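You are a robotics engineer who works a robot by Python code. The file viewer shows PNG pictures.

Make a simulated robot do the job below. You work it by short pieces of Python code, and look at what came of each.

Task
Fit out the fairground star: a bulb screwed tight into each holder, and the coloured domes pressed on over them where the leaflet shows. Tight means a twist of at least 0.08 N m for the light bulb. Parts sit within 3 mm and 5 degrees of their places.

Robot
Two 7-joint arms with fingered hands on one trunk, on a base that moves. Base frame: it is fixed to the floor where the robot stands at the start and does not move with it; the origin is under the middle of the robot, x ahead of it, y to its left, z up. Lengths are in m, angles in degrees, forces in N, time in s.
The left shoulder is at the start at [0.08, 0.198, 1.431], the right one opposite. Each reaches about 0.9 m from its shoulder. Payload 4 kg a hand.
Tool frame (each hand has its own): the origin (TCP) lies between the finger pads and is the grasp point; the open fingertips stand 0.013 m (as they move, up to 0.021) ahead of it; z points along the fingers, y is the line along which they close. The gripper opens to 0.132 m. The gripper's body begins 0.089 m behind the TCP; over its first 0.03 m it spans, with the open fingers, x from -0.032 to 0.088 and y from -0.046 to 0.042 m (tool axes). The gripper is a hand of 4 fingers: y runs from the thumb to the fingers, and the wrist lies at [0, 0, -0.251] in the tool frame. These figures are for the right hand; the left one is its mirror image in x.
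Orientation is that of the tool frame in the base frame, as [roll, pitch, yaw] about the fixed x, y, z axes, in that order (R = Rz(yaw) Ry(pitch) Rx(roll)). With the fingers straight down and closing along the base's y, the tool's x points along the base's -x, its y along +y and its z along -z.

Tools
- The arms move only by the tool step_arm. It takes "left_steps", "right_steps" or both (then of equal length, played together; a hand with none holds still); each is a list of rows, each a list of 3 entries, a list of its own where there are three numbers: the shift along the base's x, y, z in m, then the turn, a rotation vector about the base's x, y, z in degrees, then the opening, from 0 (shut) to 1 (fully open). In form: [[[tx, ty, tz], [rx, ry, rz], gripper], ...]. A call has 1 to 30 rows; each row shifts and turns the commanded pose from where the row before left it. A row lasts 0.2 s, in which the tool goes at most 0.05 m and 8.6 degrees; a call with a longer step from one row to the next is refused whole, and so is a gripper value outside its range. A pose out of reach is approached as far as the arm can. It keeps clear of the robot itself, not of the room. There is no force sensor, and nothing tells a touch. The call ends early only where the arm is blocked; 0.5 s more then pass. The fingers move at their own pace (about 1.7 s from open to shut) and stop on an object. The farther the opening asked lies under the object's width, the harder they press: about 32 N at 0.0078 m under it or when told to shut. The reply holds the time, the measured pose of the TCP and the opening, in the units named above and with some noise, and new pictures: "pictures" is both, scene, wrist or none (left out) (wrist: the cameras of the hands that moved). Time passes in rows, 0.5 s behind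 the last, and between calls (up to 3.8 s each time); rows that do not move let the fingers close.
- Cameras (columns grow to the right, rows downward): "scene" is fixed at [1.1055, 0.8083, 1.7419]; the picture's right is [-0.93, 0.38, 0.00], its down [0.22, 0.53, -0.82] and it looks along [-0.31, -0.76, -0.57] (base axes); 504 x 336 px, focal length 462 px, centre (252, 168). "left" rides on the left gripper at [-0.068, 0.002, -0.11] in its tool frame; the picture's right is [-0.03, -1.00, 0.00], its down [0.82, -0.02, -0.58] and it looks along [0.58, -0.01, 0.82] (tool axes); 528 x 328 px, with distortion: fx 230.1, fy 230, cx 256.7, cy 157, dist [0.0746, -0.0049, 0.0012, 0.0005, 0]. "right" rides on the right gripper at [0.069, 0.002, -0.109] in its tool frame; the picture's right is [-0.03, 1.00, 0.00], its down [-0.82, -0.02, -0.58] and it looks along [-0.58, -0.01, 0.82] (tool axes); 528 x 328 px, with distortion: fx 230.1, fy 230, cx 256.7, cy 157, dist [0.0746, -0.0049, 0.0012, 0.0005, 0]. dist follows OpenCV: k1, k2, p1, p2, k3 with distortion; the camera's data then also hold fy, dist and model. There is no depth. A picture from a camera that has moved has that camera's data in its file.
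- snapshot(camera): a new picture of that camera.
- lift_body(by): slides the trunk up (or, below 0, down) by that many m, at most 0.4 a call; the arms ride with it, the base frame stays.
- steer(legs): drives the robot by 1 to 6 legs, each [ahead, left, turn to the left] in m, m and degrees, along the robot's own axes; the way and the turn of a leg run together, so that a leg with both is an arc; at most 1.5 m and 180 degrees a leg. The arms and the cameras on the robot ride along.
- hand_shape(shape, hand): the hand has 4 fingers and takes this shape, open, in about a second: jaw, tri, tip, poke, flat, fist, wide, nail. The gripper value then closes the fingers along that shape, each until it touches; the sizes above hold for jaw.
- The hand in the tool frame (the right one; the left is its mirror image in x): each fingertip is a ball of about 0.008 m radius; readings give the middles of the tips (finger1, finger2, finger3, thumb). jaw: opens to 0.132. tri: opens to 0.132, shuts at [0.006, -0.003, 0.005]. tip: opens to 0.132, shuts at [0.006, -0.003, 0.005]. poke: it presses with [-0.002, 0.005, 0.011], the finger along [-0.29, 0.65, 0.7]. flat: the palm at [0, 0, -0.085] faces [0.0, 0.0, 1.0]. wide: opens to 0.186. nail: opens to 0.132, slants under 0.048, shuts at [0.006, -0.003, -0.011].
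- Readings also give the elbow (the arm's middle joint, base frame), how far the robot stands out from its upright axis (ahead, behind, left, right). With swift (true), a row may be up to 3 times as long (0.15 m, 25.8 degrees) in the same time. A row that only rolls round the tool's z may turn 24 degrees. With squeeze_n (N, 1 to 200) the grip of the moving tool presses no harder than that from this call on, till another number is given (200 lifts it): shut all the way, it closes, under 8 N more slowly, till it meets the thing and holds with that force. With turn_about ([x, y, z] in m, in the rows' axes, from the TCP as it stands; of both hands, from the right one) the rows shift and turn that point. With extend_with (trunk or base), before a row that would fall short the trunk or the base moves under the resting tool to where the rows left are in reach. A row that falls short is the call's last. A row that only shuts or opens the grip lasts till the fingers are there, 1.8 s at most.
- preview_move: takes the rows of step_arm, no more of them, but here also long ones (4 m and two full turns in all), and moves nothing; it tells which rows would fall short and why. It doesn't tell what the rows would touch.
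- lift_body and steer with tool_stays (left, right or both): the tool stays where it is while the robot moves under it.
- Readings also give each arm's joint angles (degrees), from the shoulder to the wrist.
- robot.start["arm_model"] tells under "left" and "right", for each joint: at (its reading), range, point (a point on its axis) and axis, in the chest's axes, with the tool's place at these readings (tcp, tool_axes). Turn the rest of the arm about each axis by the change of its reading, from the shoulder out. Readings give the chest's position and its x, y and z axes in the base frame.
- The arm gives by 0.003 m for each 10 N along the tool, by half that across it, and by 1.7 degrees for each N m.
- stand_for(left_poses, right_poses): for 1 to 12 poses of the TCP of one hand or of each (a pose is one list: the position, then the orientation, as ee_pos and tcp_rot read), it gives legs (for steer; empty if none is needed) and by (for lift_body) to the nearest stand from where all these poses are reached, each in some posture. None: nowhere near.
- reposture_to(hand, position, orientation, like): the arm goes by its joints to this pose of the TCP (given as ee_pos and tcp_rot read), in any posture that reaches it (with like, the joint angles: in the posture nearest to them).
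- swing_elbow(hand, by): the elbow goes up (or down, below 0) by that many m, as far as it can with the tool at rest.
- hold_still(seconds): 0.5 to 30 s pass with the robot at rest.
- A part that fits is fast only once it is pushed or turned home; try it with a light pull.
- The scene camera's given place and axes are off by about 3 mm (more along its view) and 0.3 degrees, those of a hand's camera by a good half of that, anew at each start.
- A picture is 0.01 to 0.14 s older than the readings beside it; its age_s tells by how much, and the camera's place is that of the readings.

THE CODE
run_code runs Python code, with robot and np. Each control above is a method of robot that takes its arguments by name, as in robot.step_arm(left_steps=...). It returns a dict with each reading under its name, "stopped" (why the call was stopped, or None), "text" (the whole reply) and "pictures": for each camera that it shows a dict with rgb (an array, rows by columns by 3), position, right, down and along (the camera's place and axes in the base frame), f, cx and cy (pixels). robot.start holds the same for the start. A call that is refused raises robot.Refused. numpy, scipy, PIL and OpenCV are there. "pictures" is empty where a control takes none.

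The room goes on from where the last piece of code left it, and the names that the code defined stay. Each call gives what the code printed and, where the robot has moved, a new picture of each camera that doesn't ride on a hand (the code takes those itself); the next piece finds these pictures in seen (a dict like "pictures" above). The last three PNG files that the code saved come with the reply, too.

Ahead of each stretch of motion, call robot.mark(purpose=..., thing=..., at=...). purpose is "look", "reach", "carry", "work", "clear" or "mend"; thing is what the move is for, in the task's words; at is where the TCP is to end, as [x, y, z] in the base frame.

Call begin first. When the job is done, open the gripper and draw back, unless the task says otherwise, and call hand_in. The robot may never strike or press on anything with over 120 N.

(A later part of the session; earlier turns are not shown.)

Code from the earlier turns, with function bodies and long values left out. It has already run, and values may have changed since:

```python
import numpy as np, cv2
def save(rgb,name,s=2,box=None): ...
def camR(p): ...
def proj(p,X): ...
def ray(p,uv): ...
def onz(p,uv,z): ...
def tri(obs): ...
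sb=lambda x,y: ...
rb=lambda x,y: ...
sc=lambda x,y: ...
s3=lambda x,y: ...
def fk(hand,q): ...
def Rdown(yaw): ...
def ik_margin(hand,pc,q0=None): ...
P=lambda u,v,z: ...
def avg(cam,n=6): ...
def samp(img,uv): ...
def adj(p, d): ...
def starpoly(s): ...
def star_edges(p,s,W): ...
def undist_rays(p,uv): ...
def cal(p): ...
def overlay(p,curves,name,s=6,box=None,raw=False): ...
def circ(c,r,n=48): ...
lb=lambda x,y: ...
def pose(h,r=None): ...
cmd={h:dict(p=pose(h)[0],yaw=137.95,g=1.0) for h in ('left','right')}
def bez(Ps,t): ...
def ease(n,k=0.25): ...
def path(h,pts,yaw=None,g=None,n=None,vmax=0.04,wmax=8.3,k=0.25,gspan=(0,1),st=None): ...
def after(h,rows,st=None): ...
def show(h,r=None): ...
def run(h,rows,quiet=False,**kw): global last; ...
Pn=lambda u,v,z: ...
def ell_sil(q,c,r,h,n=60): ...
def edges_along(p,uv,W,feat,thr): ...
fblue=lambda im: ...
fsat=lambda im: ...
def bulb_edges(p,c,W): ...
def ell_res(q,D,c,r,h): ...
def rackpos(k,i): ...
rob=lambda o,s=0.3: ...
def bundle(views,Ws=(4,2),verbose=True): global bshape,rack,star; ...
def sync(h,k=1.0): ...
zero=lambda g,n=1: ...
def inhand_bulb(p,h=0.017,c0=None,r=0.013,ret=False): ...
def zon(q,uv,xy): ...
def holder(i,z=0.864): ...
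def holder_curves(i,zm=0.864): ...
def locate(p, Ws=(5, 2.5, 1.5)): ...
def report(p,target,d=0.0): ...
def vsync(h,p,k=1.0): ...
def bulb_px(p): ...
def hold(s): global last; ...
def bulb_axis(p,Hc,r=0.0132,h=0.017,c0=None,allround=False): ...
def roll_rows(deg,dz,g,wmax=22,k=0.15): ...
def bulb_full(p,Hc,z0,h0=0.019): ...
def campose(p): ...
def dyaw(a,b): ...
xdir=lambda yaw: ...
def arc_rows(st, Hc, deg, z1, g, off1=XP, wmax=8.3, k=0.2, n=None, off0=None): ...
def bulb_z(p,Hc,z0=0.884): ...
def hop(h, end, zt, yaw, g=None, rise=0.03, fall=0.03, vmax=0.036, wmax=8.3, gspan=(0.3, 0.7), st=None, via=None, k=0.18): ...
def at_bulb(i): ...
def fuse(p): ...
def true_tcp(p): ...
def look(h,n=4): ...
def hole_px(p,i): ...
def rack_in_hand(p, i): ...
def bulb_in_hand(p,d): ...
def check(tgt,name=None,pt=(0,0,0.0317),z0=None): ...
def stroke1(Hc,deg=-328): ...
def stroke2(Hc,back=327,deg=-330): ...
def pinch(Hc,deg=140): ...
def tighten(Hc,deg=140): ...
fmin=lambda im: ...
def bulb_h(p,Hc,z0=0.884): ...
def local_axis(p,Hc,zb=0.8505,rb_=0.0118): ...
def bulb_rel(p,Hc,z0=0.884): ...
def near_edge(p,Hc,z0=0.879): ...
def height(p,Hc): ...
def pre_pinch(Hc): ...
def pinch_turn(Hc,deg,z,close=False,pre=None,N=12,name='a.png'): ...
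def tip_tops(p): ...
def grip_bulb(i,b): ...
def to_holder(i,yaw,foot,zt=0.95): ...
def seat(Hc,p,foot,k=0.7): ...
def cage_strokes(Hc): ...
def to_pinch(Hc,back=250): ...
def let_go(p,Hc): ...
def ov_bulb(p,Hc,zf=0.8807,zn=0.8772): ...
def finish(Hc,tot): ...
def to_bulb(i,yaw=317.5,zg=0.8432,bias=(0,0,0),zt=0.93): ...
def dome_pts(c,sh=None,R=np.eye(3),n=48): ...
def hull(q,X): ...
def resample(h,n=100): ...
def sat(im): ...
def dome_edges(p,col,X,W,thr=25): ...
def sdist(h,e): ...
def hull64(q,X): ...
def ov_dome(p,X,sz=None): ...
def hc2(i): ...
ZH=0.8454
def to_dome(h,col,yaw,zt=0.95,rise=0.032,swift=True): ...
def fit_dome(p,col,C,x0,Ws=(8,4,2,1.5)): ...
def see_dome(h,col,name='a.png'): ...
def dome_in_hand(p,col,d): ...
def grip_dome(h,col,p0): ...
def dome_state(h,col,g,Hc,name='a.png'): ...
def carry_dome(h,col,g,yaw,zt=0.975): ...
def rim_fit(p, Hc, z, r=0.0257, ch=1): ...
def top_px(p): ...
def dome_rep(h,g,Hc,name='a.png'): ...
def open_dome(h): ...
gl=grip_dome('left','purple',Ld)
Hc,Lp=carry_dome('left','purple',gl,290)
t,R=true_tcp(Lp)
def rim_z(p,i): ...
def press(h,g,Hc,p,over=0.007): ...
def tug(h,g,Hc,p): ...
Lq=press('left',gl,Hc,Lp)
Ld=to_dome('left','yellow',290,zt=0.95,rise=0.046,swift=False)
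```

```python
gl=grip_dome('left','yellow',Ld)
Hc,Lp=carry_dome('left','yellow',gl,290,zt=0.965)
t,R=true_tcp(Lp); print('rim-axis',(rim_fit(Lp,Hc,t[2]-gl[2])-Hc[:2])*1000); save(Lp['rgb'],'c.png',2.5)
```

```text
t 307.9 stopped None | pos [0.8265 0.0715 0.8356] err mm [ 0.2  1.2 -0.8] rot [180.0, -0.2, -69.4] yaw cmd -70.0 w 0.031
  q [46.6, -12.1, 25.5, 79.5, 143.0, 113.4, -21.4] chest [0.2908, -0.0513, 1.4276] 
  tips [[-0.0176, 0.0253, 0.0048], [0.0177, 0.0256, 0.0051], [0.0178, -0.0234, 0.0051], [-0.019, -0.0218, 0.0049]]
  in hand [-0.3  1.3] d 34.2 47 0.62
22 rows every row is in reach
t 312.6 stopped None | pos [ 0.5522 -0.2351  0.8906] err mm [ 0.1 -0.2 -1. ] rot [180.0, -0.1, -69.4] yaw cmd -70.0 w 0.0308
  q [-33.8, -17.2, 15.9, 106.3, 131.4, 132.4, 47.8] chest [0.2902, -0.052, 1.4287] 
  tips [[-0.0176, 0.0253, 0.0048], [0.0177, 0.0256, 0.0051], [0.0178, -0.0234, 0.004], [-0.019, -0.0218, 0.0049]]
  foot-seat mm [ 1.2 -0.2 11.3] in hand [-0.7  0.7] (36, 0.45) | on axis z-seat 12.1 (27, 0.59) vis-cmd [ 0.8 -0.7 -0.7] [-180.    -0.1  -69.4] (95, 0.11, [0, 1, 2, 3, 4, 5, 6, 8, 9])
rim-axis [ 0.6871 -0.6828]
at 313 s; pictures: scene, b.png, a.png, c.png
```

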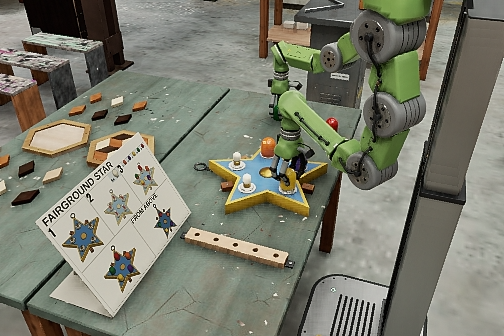

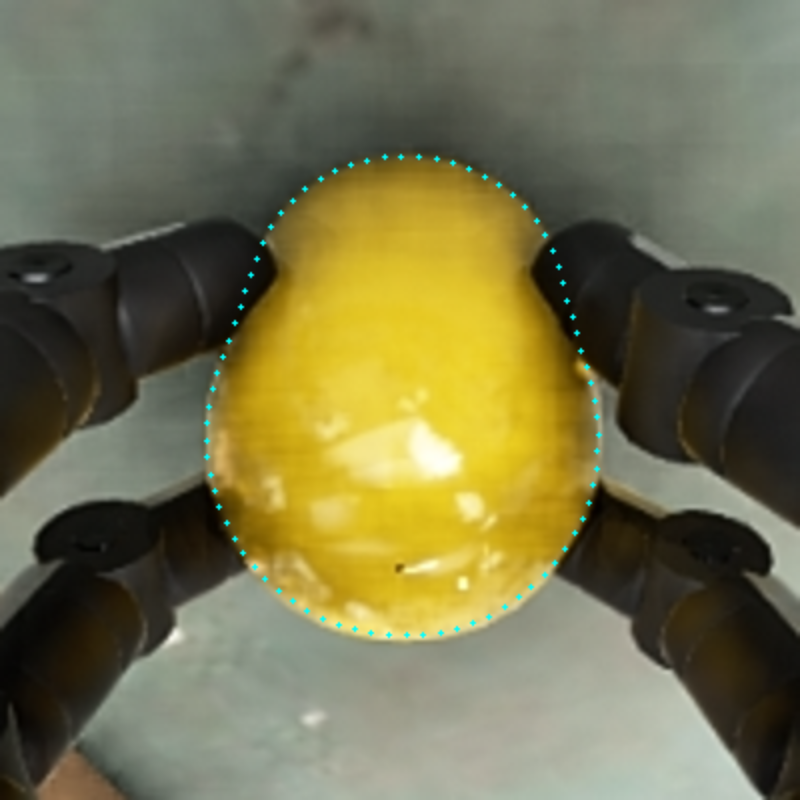

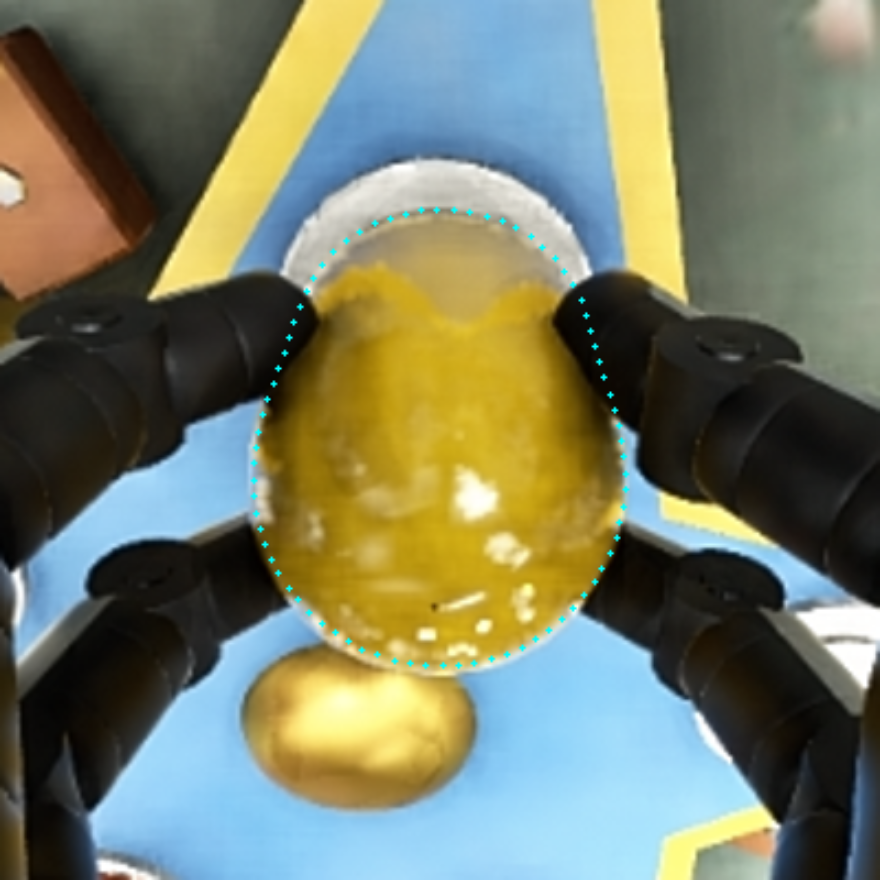

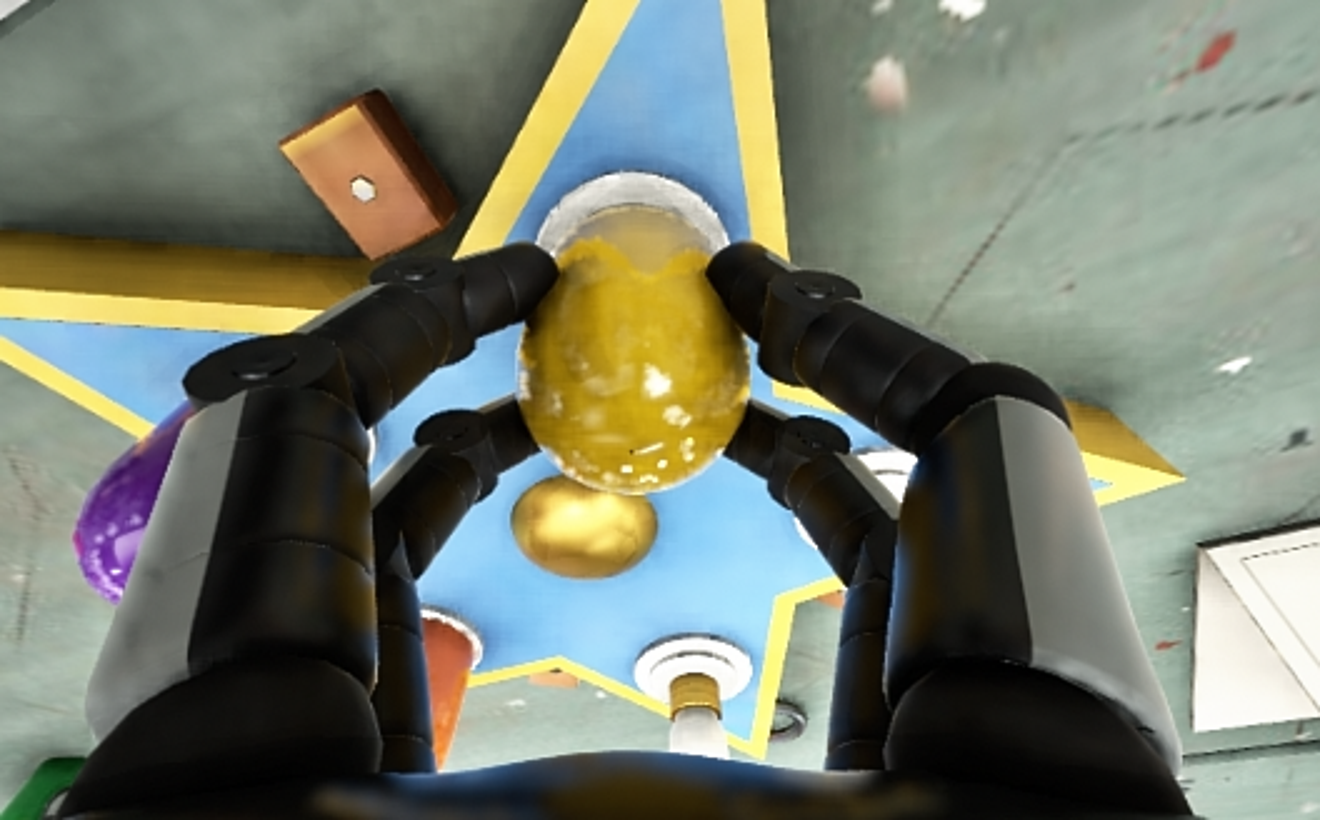

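```python
Lq=press('left',gl,Hc,Lp)
if true_tcp(Lq)[0][2]-gl[2]-ZH<0.0012: Lr=tug('left',gl,Hc,Lq)
```

```text
foot z-seat -0.4 (reading 1.0) rim-axis [-0.7  1.9] top px 188.64 vis-cmd [-0.6  0.3  6.6] (88, 0.11, [0, 1, 2, 3, 4, 5, 6, 8, 9])
  foot z-seat 0.7 (reading -0.5) rim-axis [-0.6  2.2] top px 179.38 vis-cmd [-0.5  0.4 -1.7] (89, 0.1, [0, 1, 2, 3, 4, 5, 6, 8, 9])
at 316 s; pictures: scene, a.png, b.png
```

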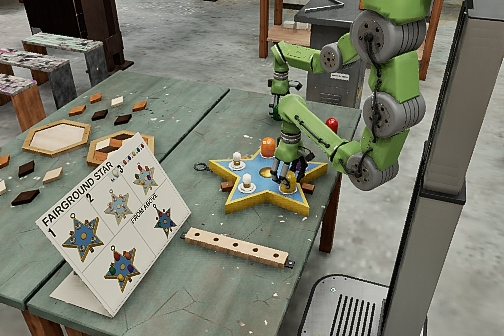

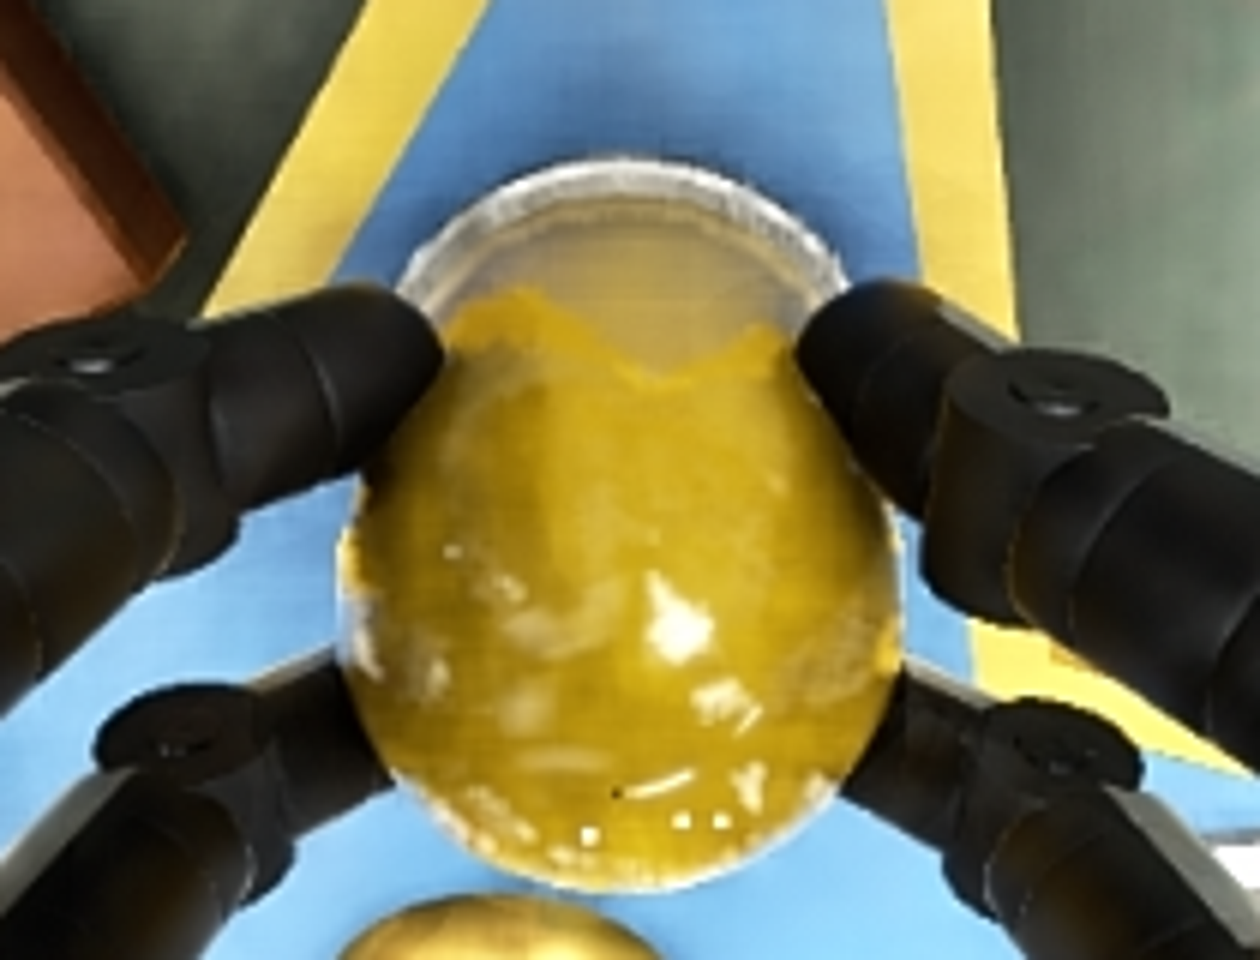

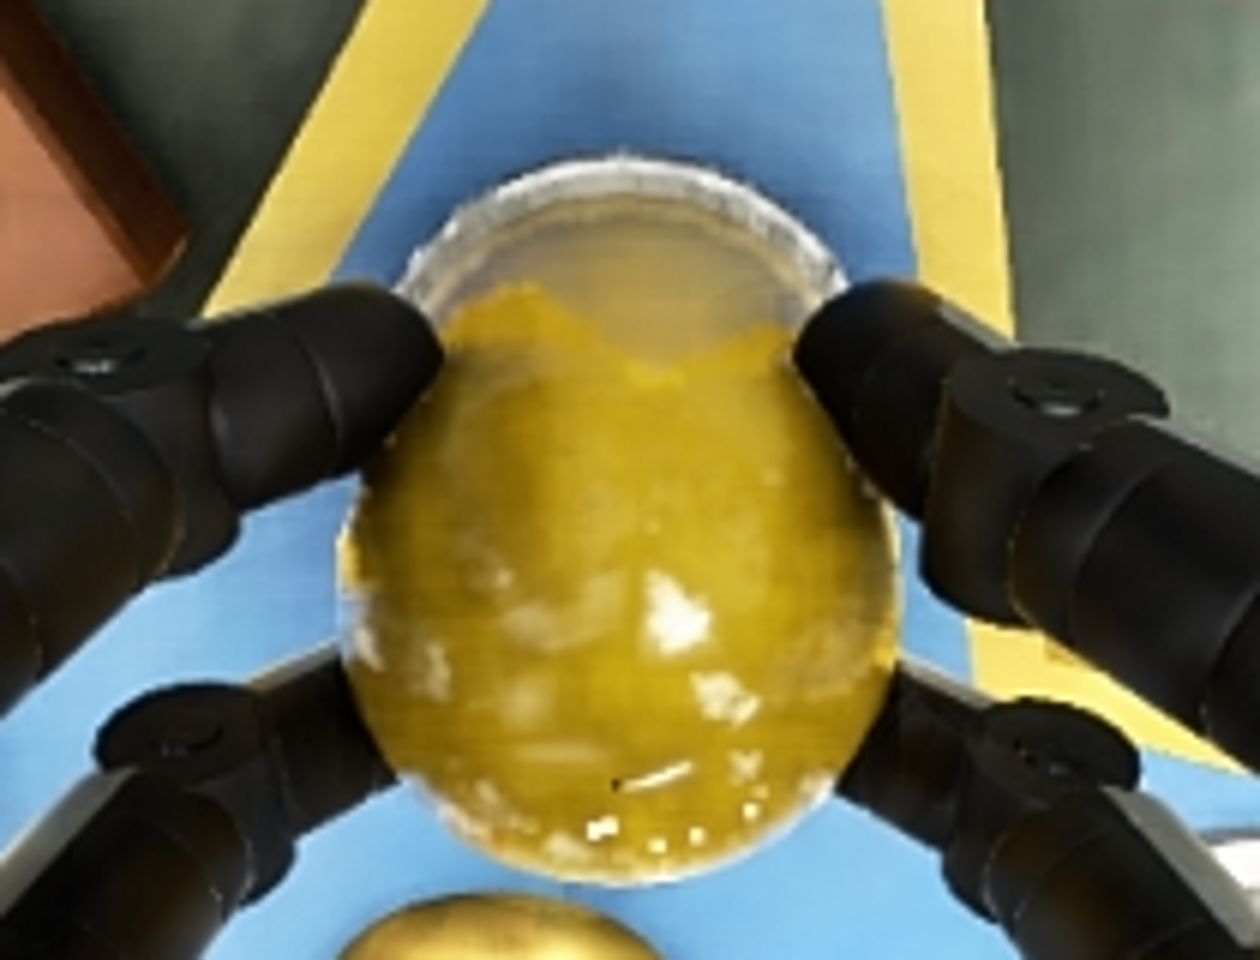

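```python
open_dome('left')
c=cmd['left']['p']; e=np.array([0.82,-0.03,0.975])
robot.mark(purpose='clear',thing='yellow dome',at=[float(v) for v in e])
rows=hop('left',e,0.975,235,rise=0.046,fall=0.0,vmax=0.04); pv=robot.preview_move(left_steps=rows)['text']; print(len(rows),pv.split('\n')[0]); assert pv.startswith('every row')
run('left',rows)
Lpk=look('left',6); locate(Lpk); save(Lpk['rgb'],'c.png',2.5)
robot.mark(purpose='reach',thing='green dome',at=[float(v) for v in cmd['right']['p']])
Rd=see_dome('right','green'); Rd['a'][2]=0.5*(Rd['a'][2]+0.0334)
g=grip_dome('right','green',Rd)
```

```text
13 every row is in reach
t 320.1 stopped None | pos [ 0.8189 -0.0285  0.9764] err mm [-1.1  1.5  1.4] rot [179.9, -0.3, -124.5] yaw cmd -125.0 w 0.0687
  q [30.1, -26.9, 60.1, 76.6, 124.9, 141.9, -77.9] chest [0.2917, -0.0506, 1.429] 
  tips [[-0.0179, 0.0434, 0.0047], [0.0181, 0.0419, 0.0053], [0.0181, -0.0432, 0.0049], [-0.0188, -0.042, 0.0053]]
  dome foot in hand [ 1.4 -1.1 34.1] vs model [-1.6 -0.2] 41 0.63 tcp-cmd [ 0.2 -0.5 -0.9]
t 322.4 stopped None | pos [ 0.3424 -0.7451  0.8358] err mm [-0.2 -0.  -0.6] rot [179.9, -0.2, 137.9] yaw cmd 138.0 w 0.035
  q [34.0, 33.1, -0.1, 48.9, 149.9, 98.4, 25.9] chest [0.2917, -0.0506, 1.429] 
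  tips [[0.018, 0.0246, 0.0039], [-0.018, 0.0243, 0.005], [-0.0185, -0.0239, 0.0043], [0.0187, -0.023, 0.0041]]
  in hand [1.3 0.9] d 33.8 35 0.51
at 322 s; pictures: scene, c.png, a.png, b.png
```

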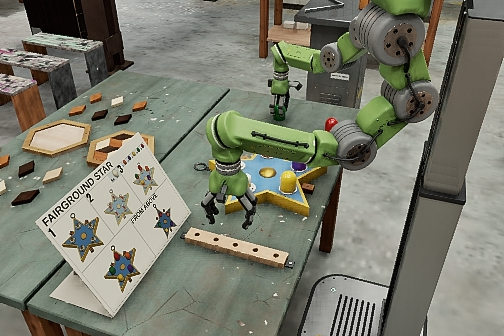

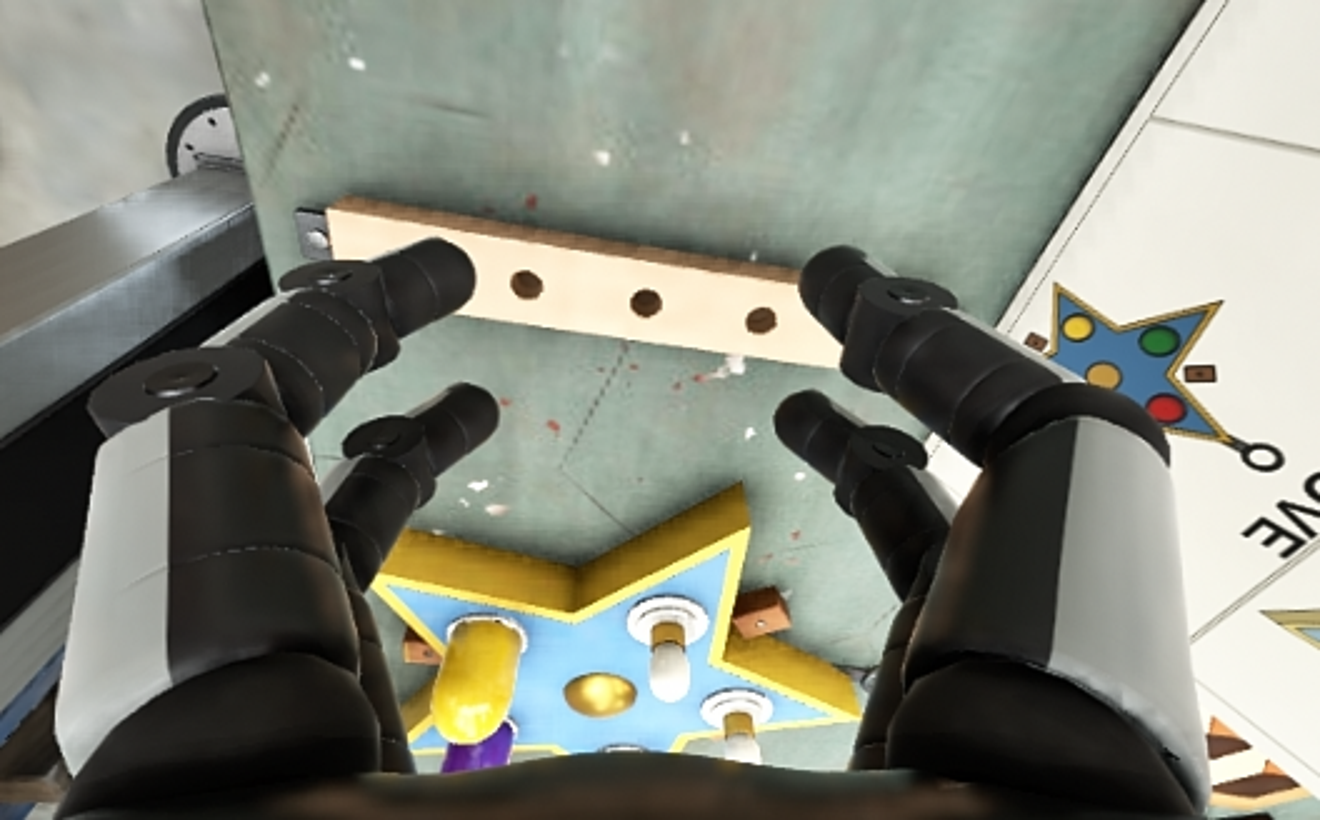

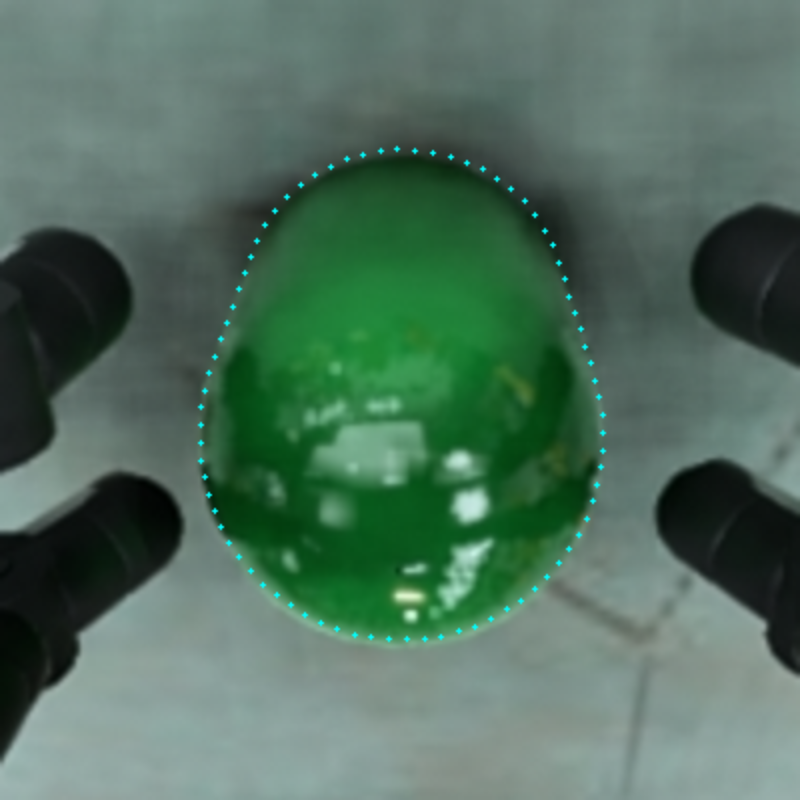

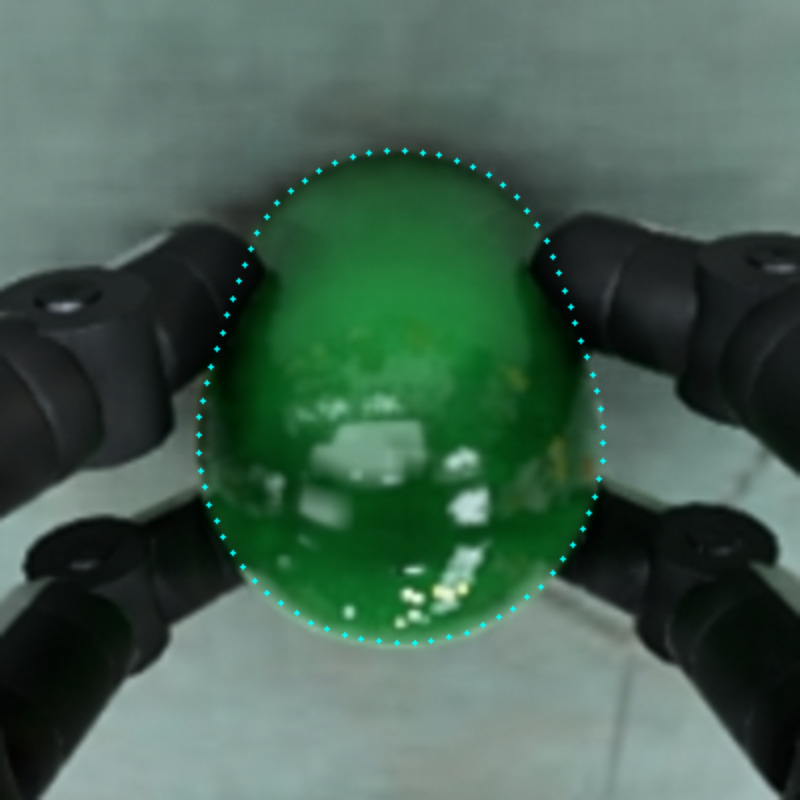

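```python
g[0]=0.0006
Hc,Rp=carry_dome('right','green',g,138)
t,R=true_tcp(Rp); print('rim-axis',(rim_fit(Rp,Hc,t[2]-g[2])-Hc[:2])*1000); save(Rp['rgb'],'c.png',2.5)
Lv1=avg('left',4); save(Lv1['rgb'],'b.png',8,(160,210,340,310))
```

```text
29 rows every row is in reach
t 329.4 stopped None | pos [ 0.6692 -0.2915  0.8898] err mm [-1.1 -0.4 -1.4] rot [180.0, -0.2, 137.9] yaw cmd 138.0 w 0.0348
  q [-36.7, 18.0, 2.9, 79.1, 136.6, 124.3, 83.2] chest [0.2916, -0.0488, 1.4294] 
  tips [[0.018, 0.0246, 0.0039], [-0.0182, 0.0234, 0.0037], [-0.0185, -0.0239, 0.0043], [0.0187, -0.023, 0.0041]]
  foot-seat mm [-1.8 -1.1 11. ] in hand [ 0.7 -0.5] (41, 0.48) | on axis z-seat 8.8 (37, 0.72) vis-cmd [-0.7 -0.2 -1. ] [-179.9   -0.2  138. ] (24, 0.08, [1, 2, 8])
rim-axis [-1.1629 -0.8478]
at 329 s; pictures: scene, a.png, c.png, b.png
```

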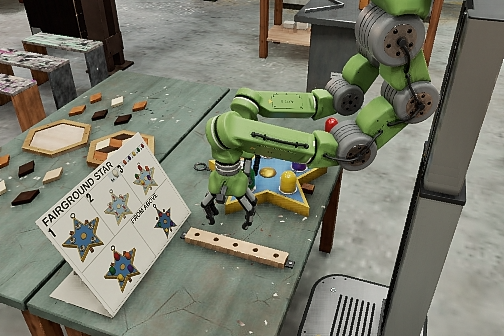

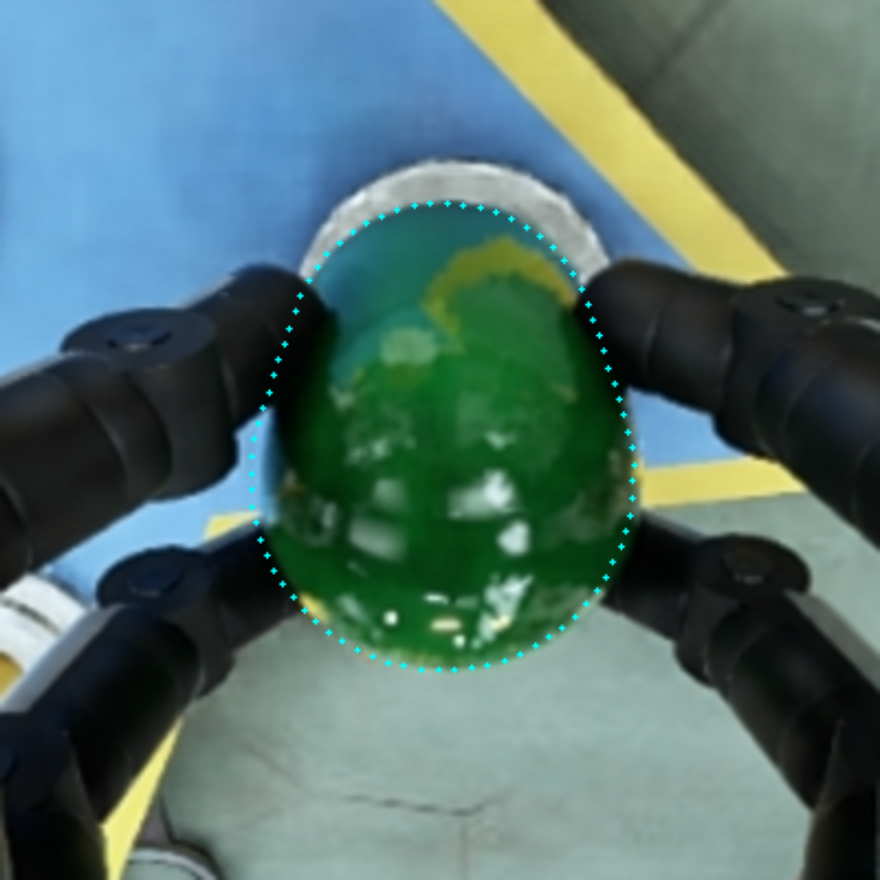

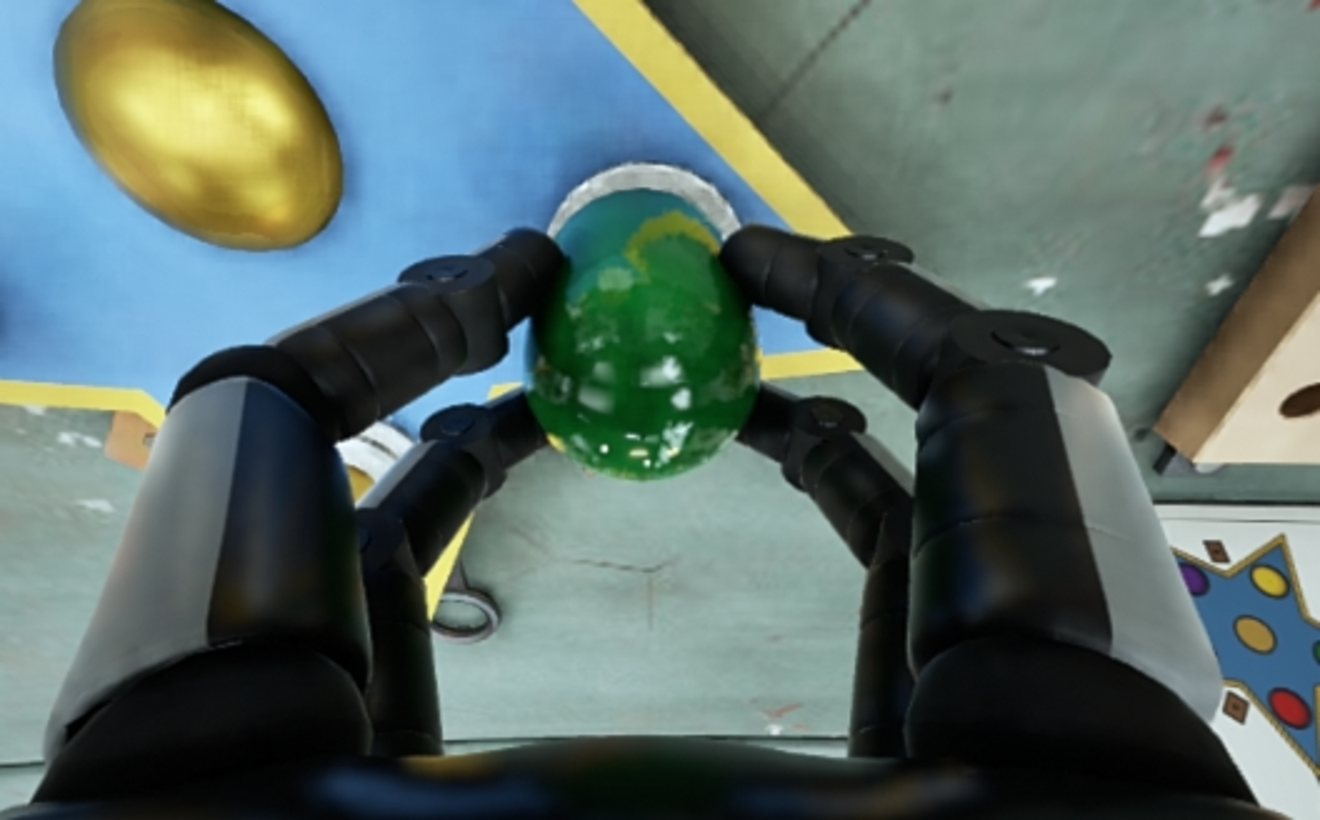

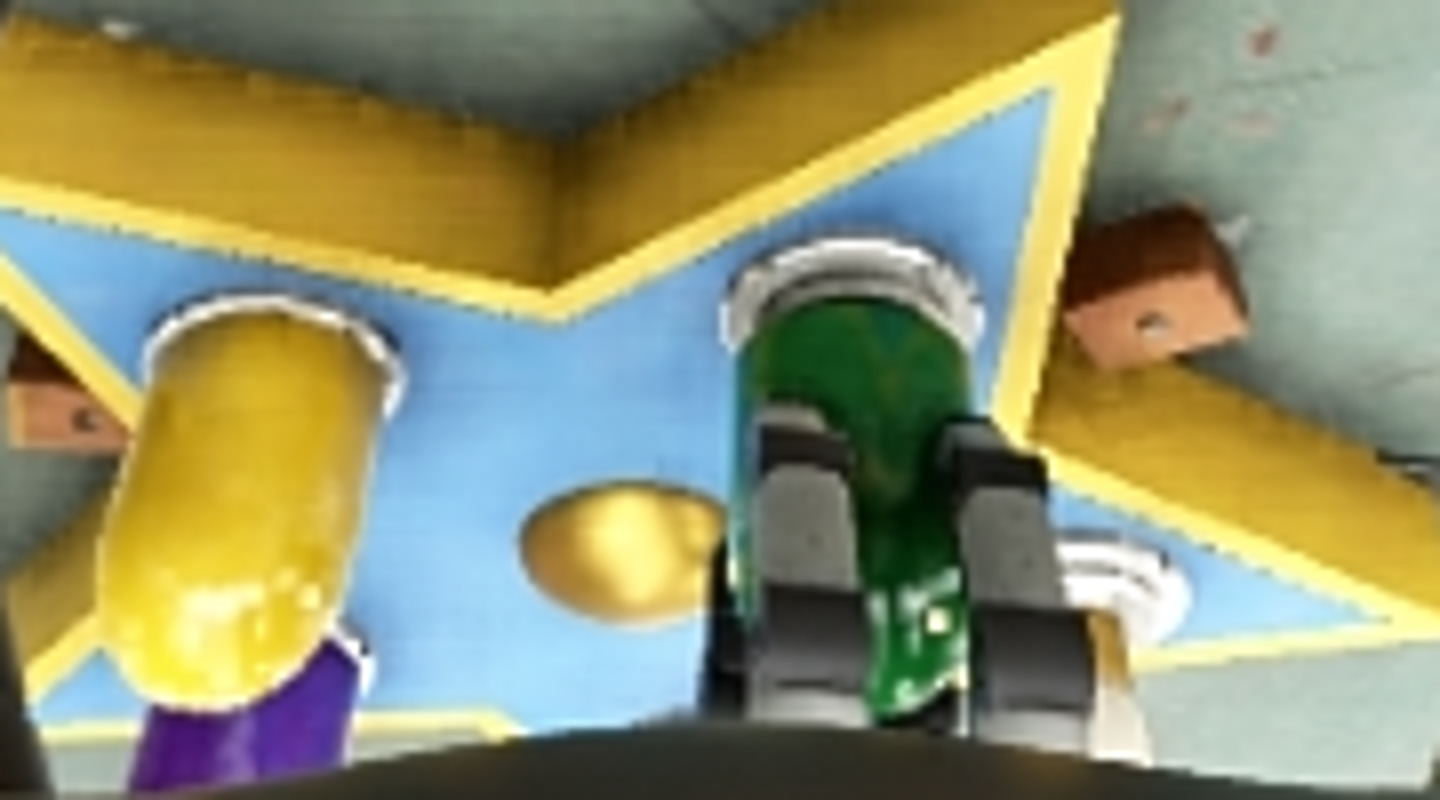

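```python
Rq=press('right',g,Hc,Rp)
if true_tcp(Rq)[0][2]-g[2]-ZH<0.0015: Rr=tug('right',g,Hc,Rq)
Lv1=avg('left',4); save(Lv1['rgb'],'c.png',8,(160,210,340,310))
```

```text
foot z-seat 0.1 (reading 0.9) rim-axis [-2.3 -1.8] top px 180.76 vis-cmd [-0.2  0.2  7.1] (22, 0.09, [1, 2, 8, 9])
  foot z-seat 1.0 (reading 0.7) rim-axis [1.7 2.6] top px 183.86 vis-cmd [-0.2  0.2 -1.9] (22, 0.06, [1, 2, 8, 9])
at 332 s; pictures: scene, a.png, b.png, c.png
```

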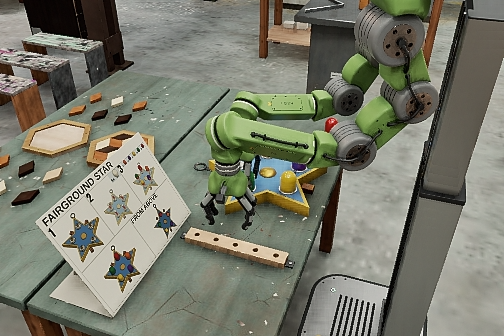

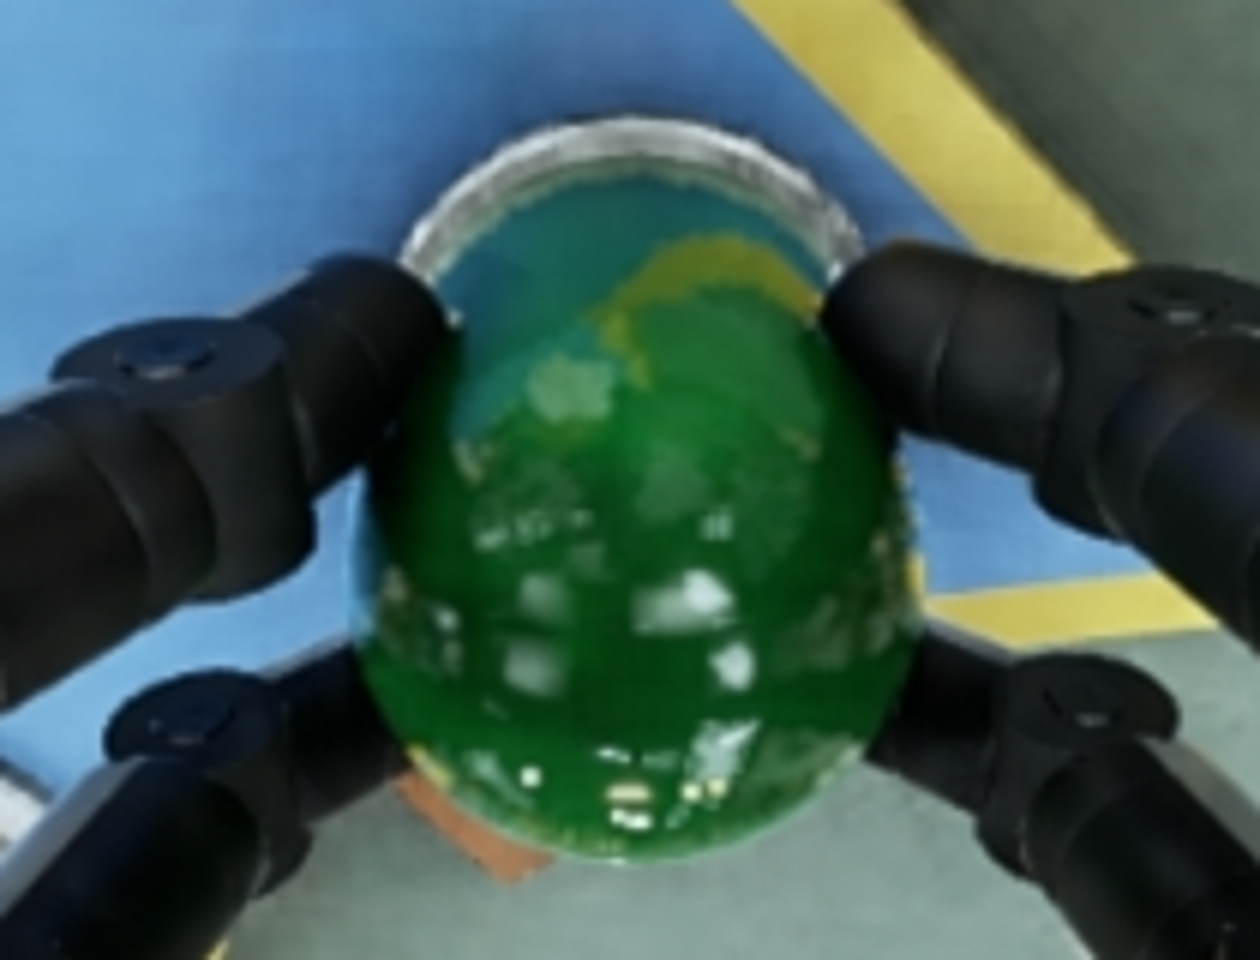

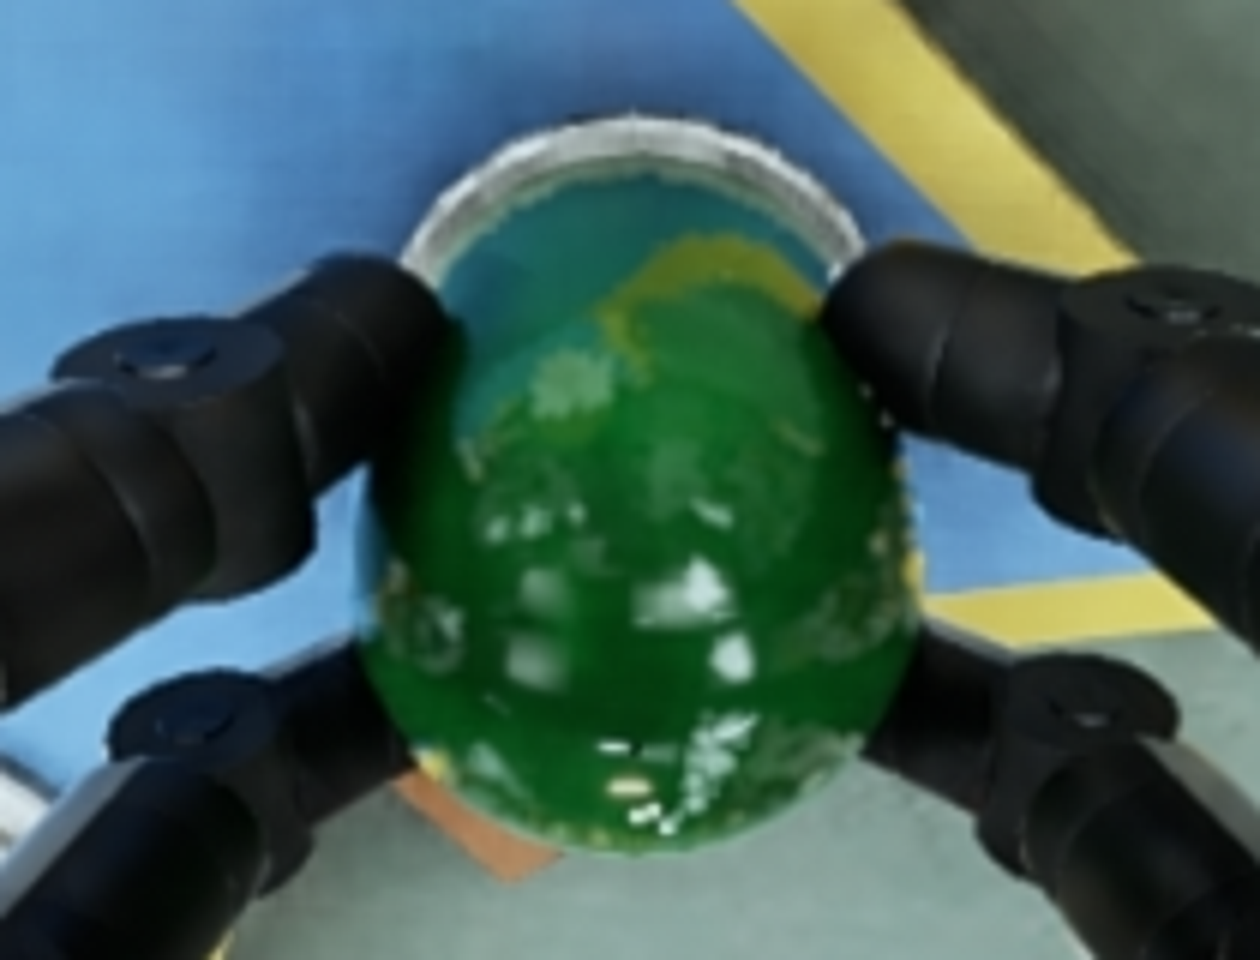

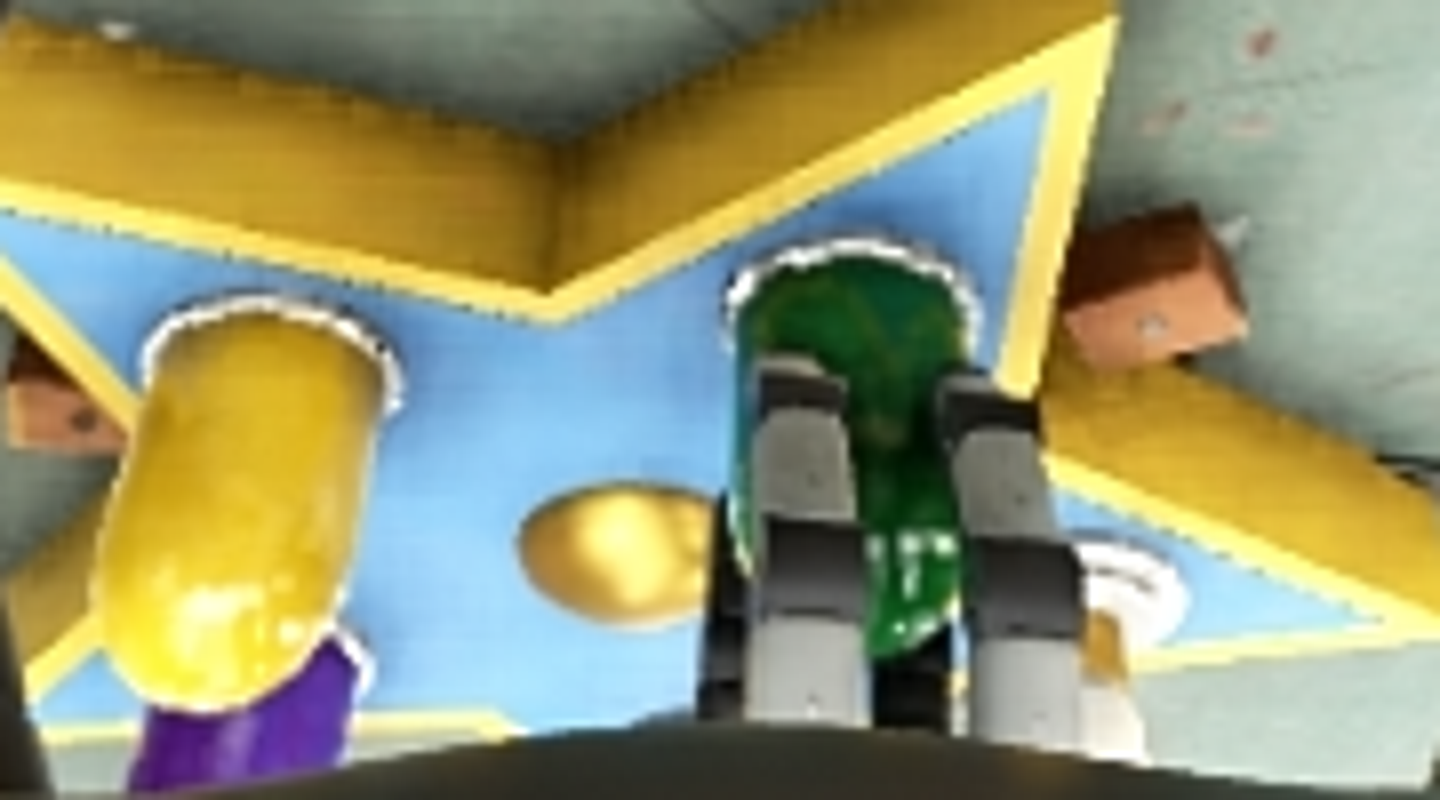

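```python
open_dome('right')
Rd=to_dome('right','red',138,zt=0.95,rise=0.046,swift=False)
```

```text
24 rows every row is in reach
t 339.5 stopped None | pos [ 0.1986 -0.5615  0.8373] err mm [ 0.  -0.7  0.9] rot [179.9, -0.1, 138.0] yaw cmd 138.0 w 0.0689
  q [51.7, -13.4, 16.1, 91.9, 141.1, 116.4, -0.5] chest [0.2909, -0.0497, 1.4282] 
  tips [[0.0181, 0.0415, 0.0051], [-0.0181, 0.0424, 0.0049], [-0.0178, -0.0417, 0.0048], [0.0188, -0.0434, 0.0049]]
  dome foot in hand [ 0.6  1.  36.1] vs model [0.4 0.7] 63 0.31 tcp-cmd [ 0.2 -0.5  1.1]
at 340 s; pictures: scene, a.png
```

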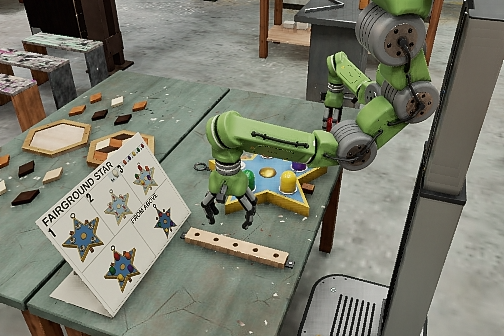

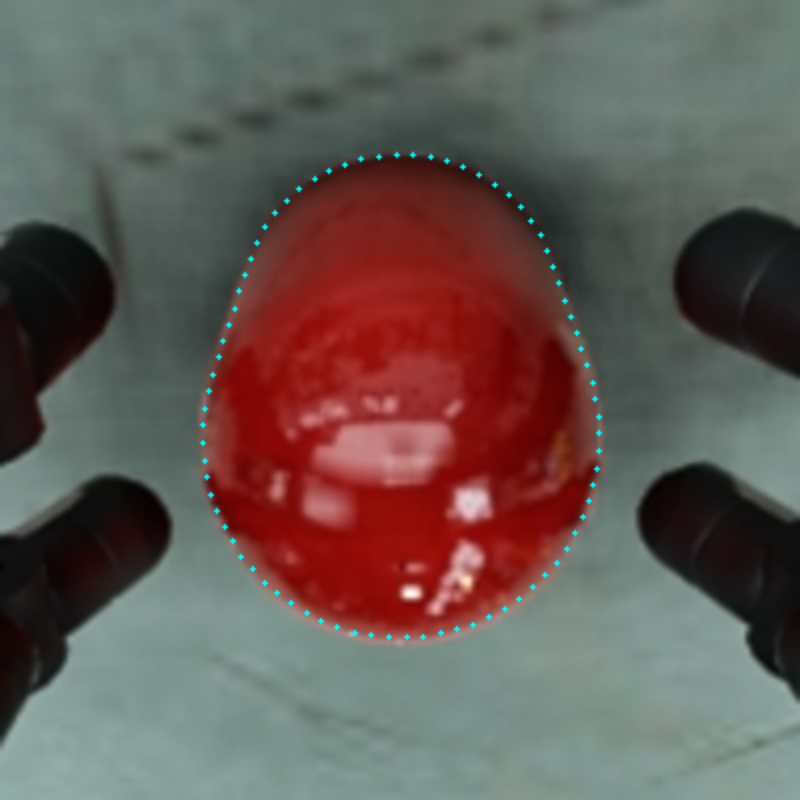

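```python
g=grip_dome('right','red',Rd)
Hc,Rp=carry_dome('right','red',g,138)
t,R=true_tcp(Rp); print('rim-axis',(rim_fit(Rp,Hc,t[2]-g[2])-Hc[:2])*1000); save(Rp['rgb'],'c.png',2.5)
```

```text
t 341.8 stopped None | pos [ 0.1986 -0.5616  0.8373] err mm [ 0.  -0.8  0.9] rot [-180.0, -0.1, 138.0] yaw cmd 138.0 w 0.0326
  q [51.7, -13.4, 16.1, 91.9, 141.1, 116.3, -0.5] chest [0.2909, -0.0497, 1.4282] 
  tips [[0.0174, 0.0244, 0.0049], [-0.0187, 0.0252, 0.0052], [-0.018, -0.0217, 0.0033], [0.0192, -0.0226, 0.0039]]
  in hand [0.5 2.1] d 36.1 42 0.55
25 rows every row is in reach
t 348.0 stopped None | pos [ 0.6546 -0.4235  0.8938] err mm [ 0.5 -0.8  0.3] rot [-180.0, -0.1, 138.0] yaw cmd 138.0 w 0.0328
  q [-20.2, 17.7, 10.2, 69.7, 138.8, 120.6, 69.0] chest [0.2935, -0.0491, 1.4335] 
  tips [[0.0176, 0.024, 0.004], [-0.0182, 0.0248, 0.0042], [-0.018, -0.0217, 0.0033], [0.0192, -0.0211, 0.0052]]
  foot-seat mm [ 0.  -1.6 12.2] in hand [-0.   1.2] (35, 0.44) | on axis z-seat 12.7 (30, 0.91) vis-cmd [ 0.3 -0.6  0.2] [-179.9   -0.1  138. ] (42, 0.1, [0, 1, 8, 9])
rim-axis [ 0.3357 -1.7713]
at 348 s; pictures: scene, b.png, a.png, c.png
```

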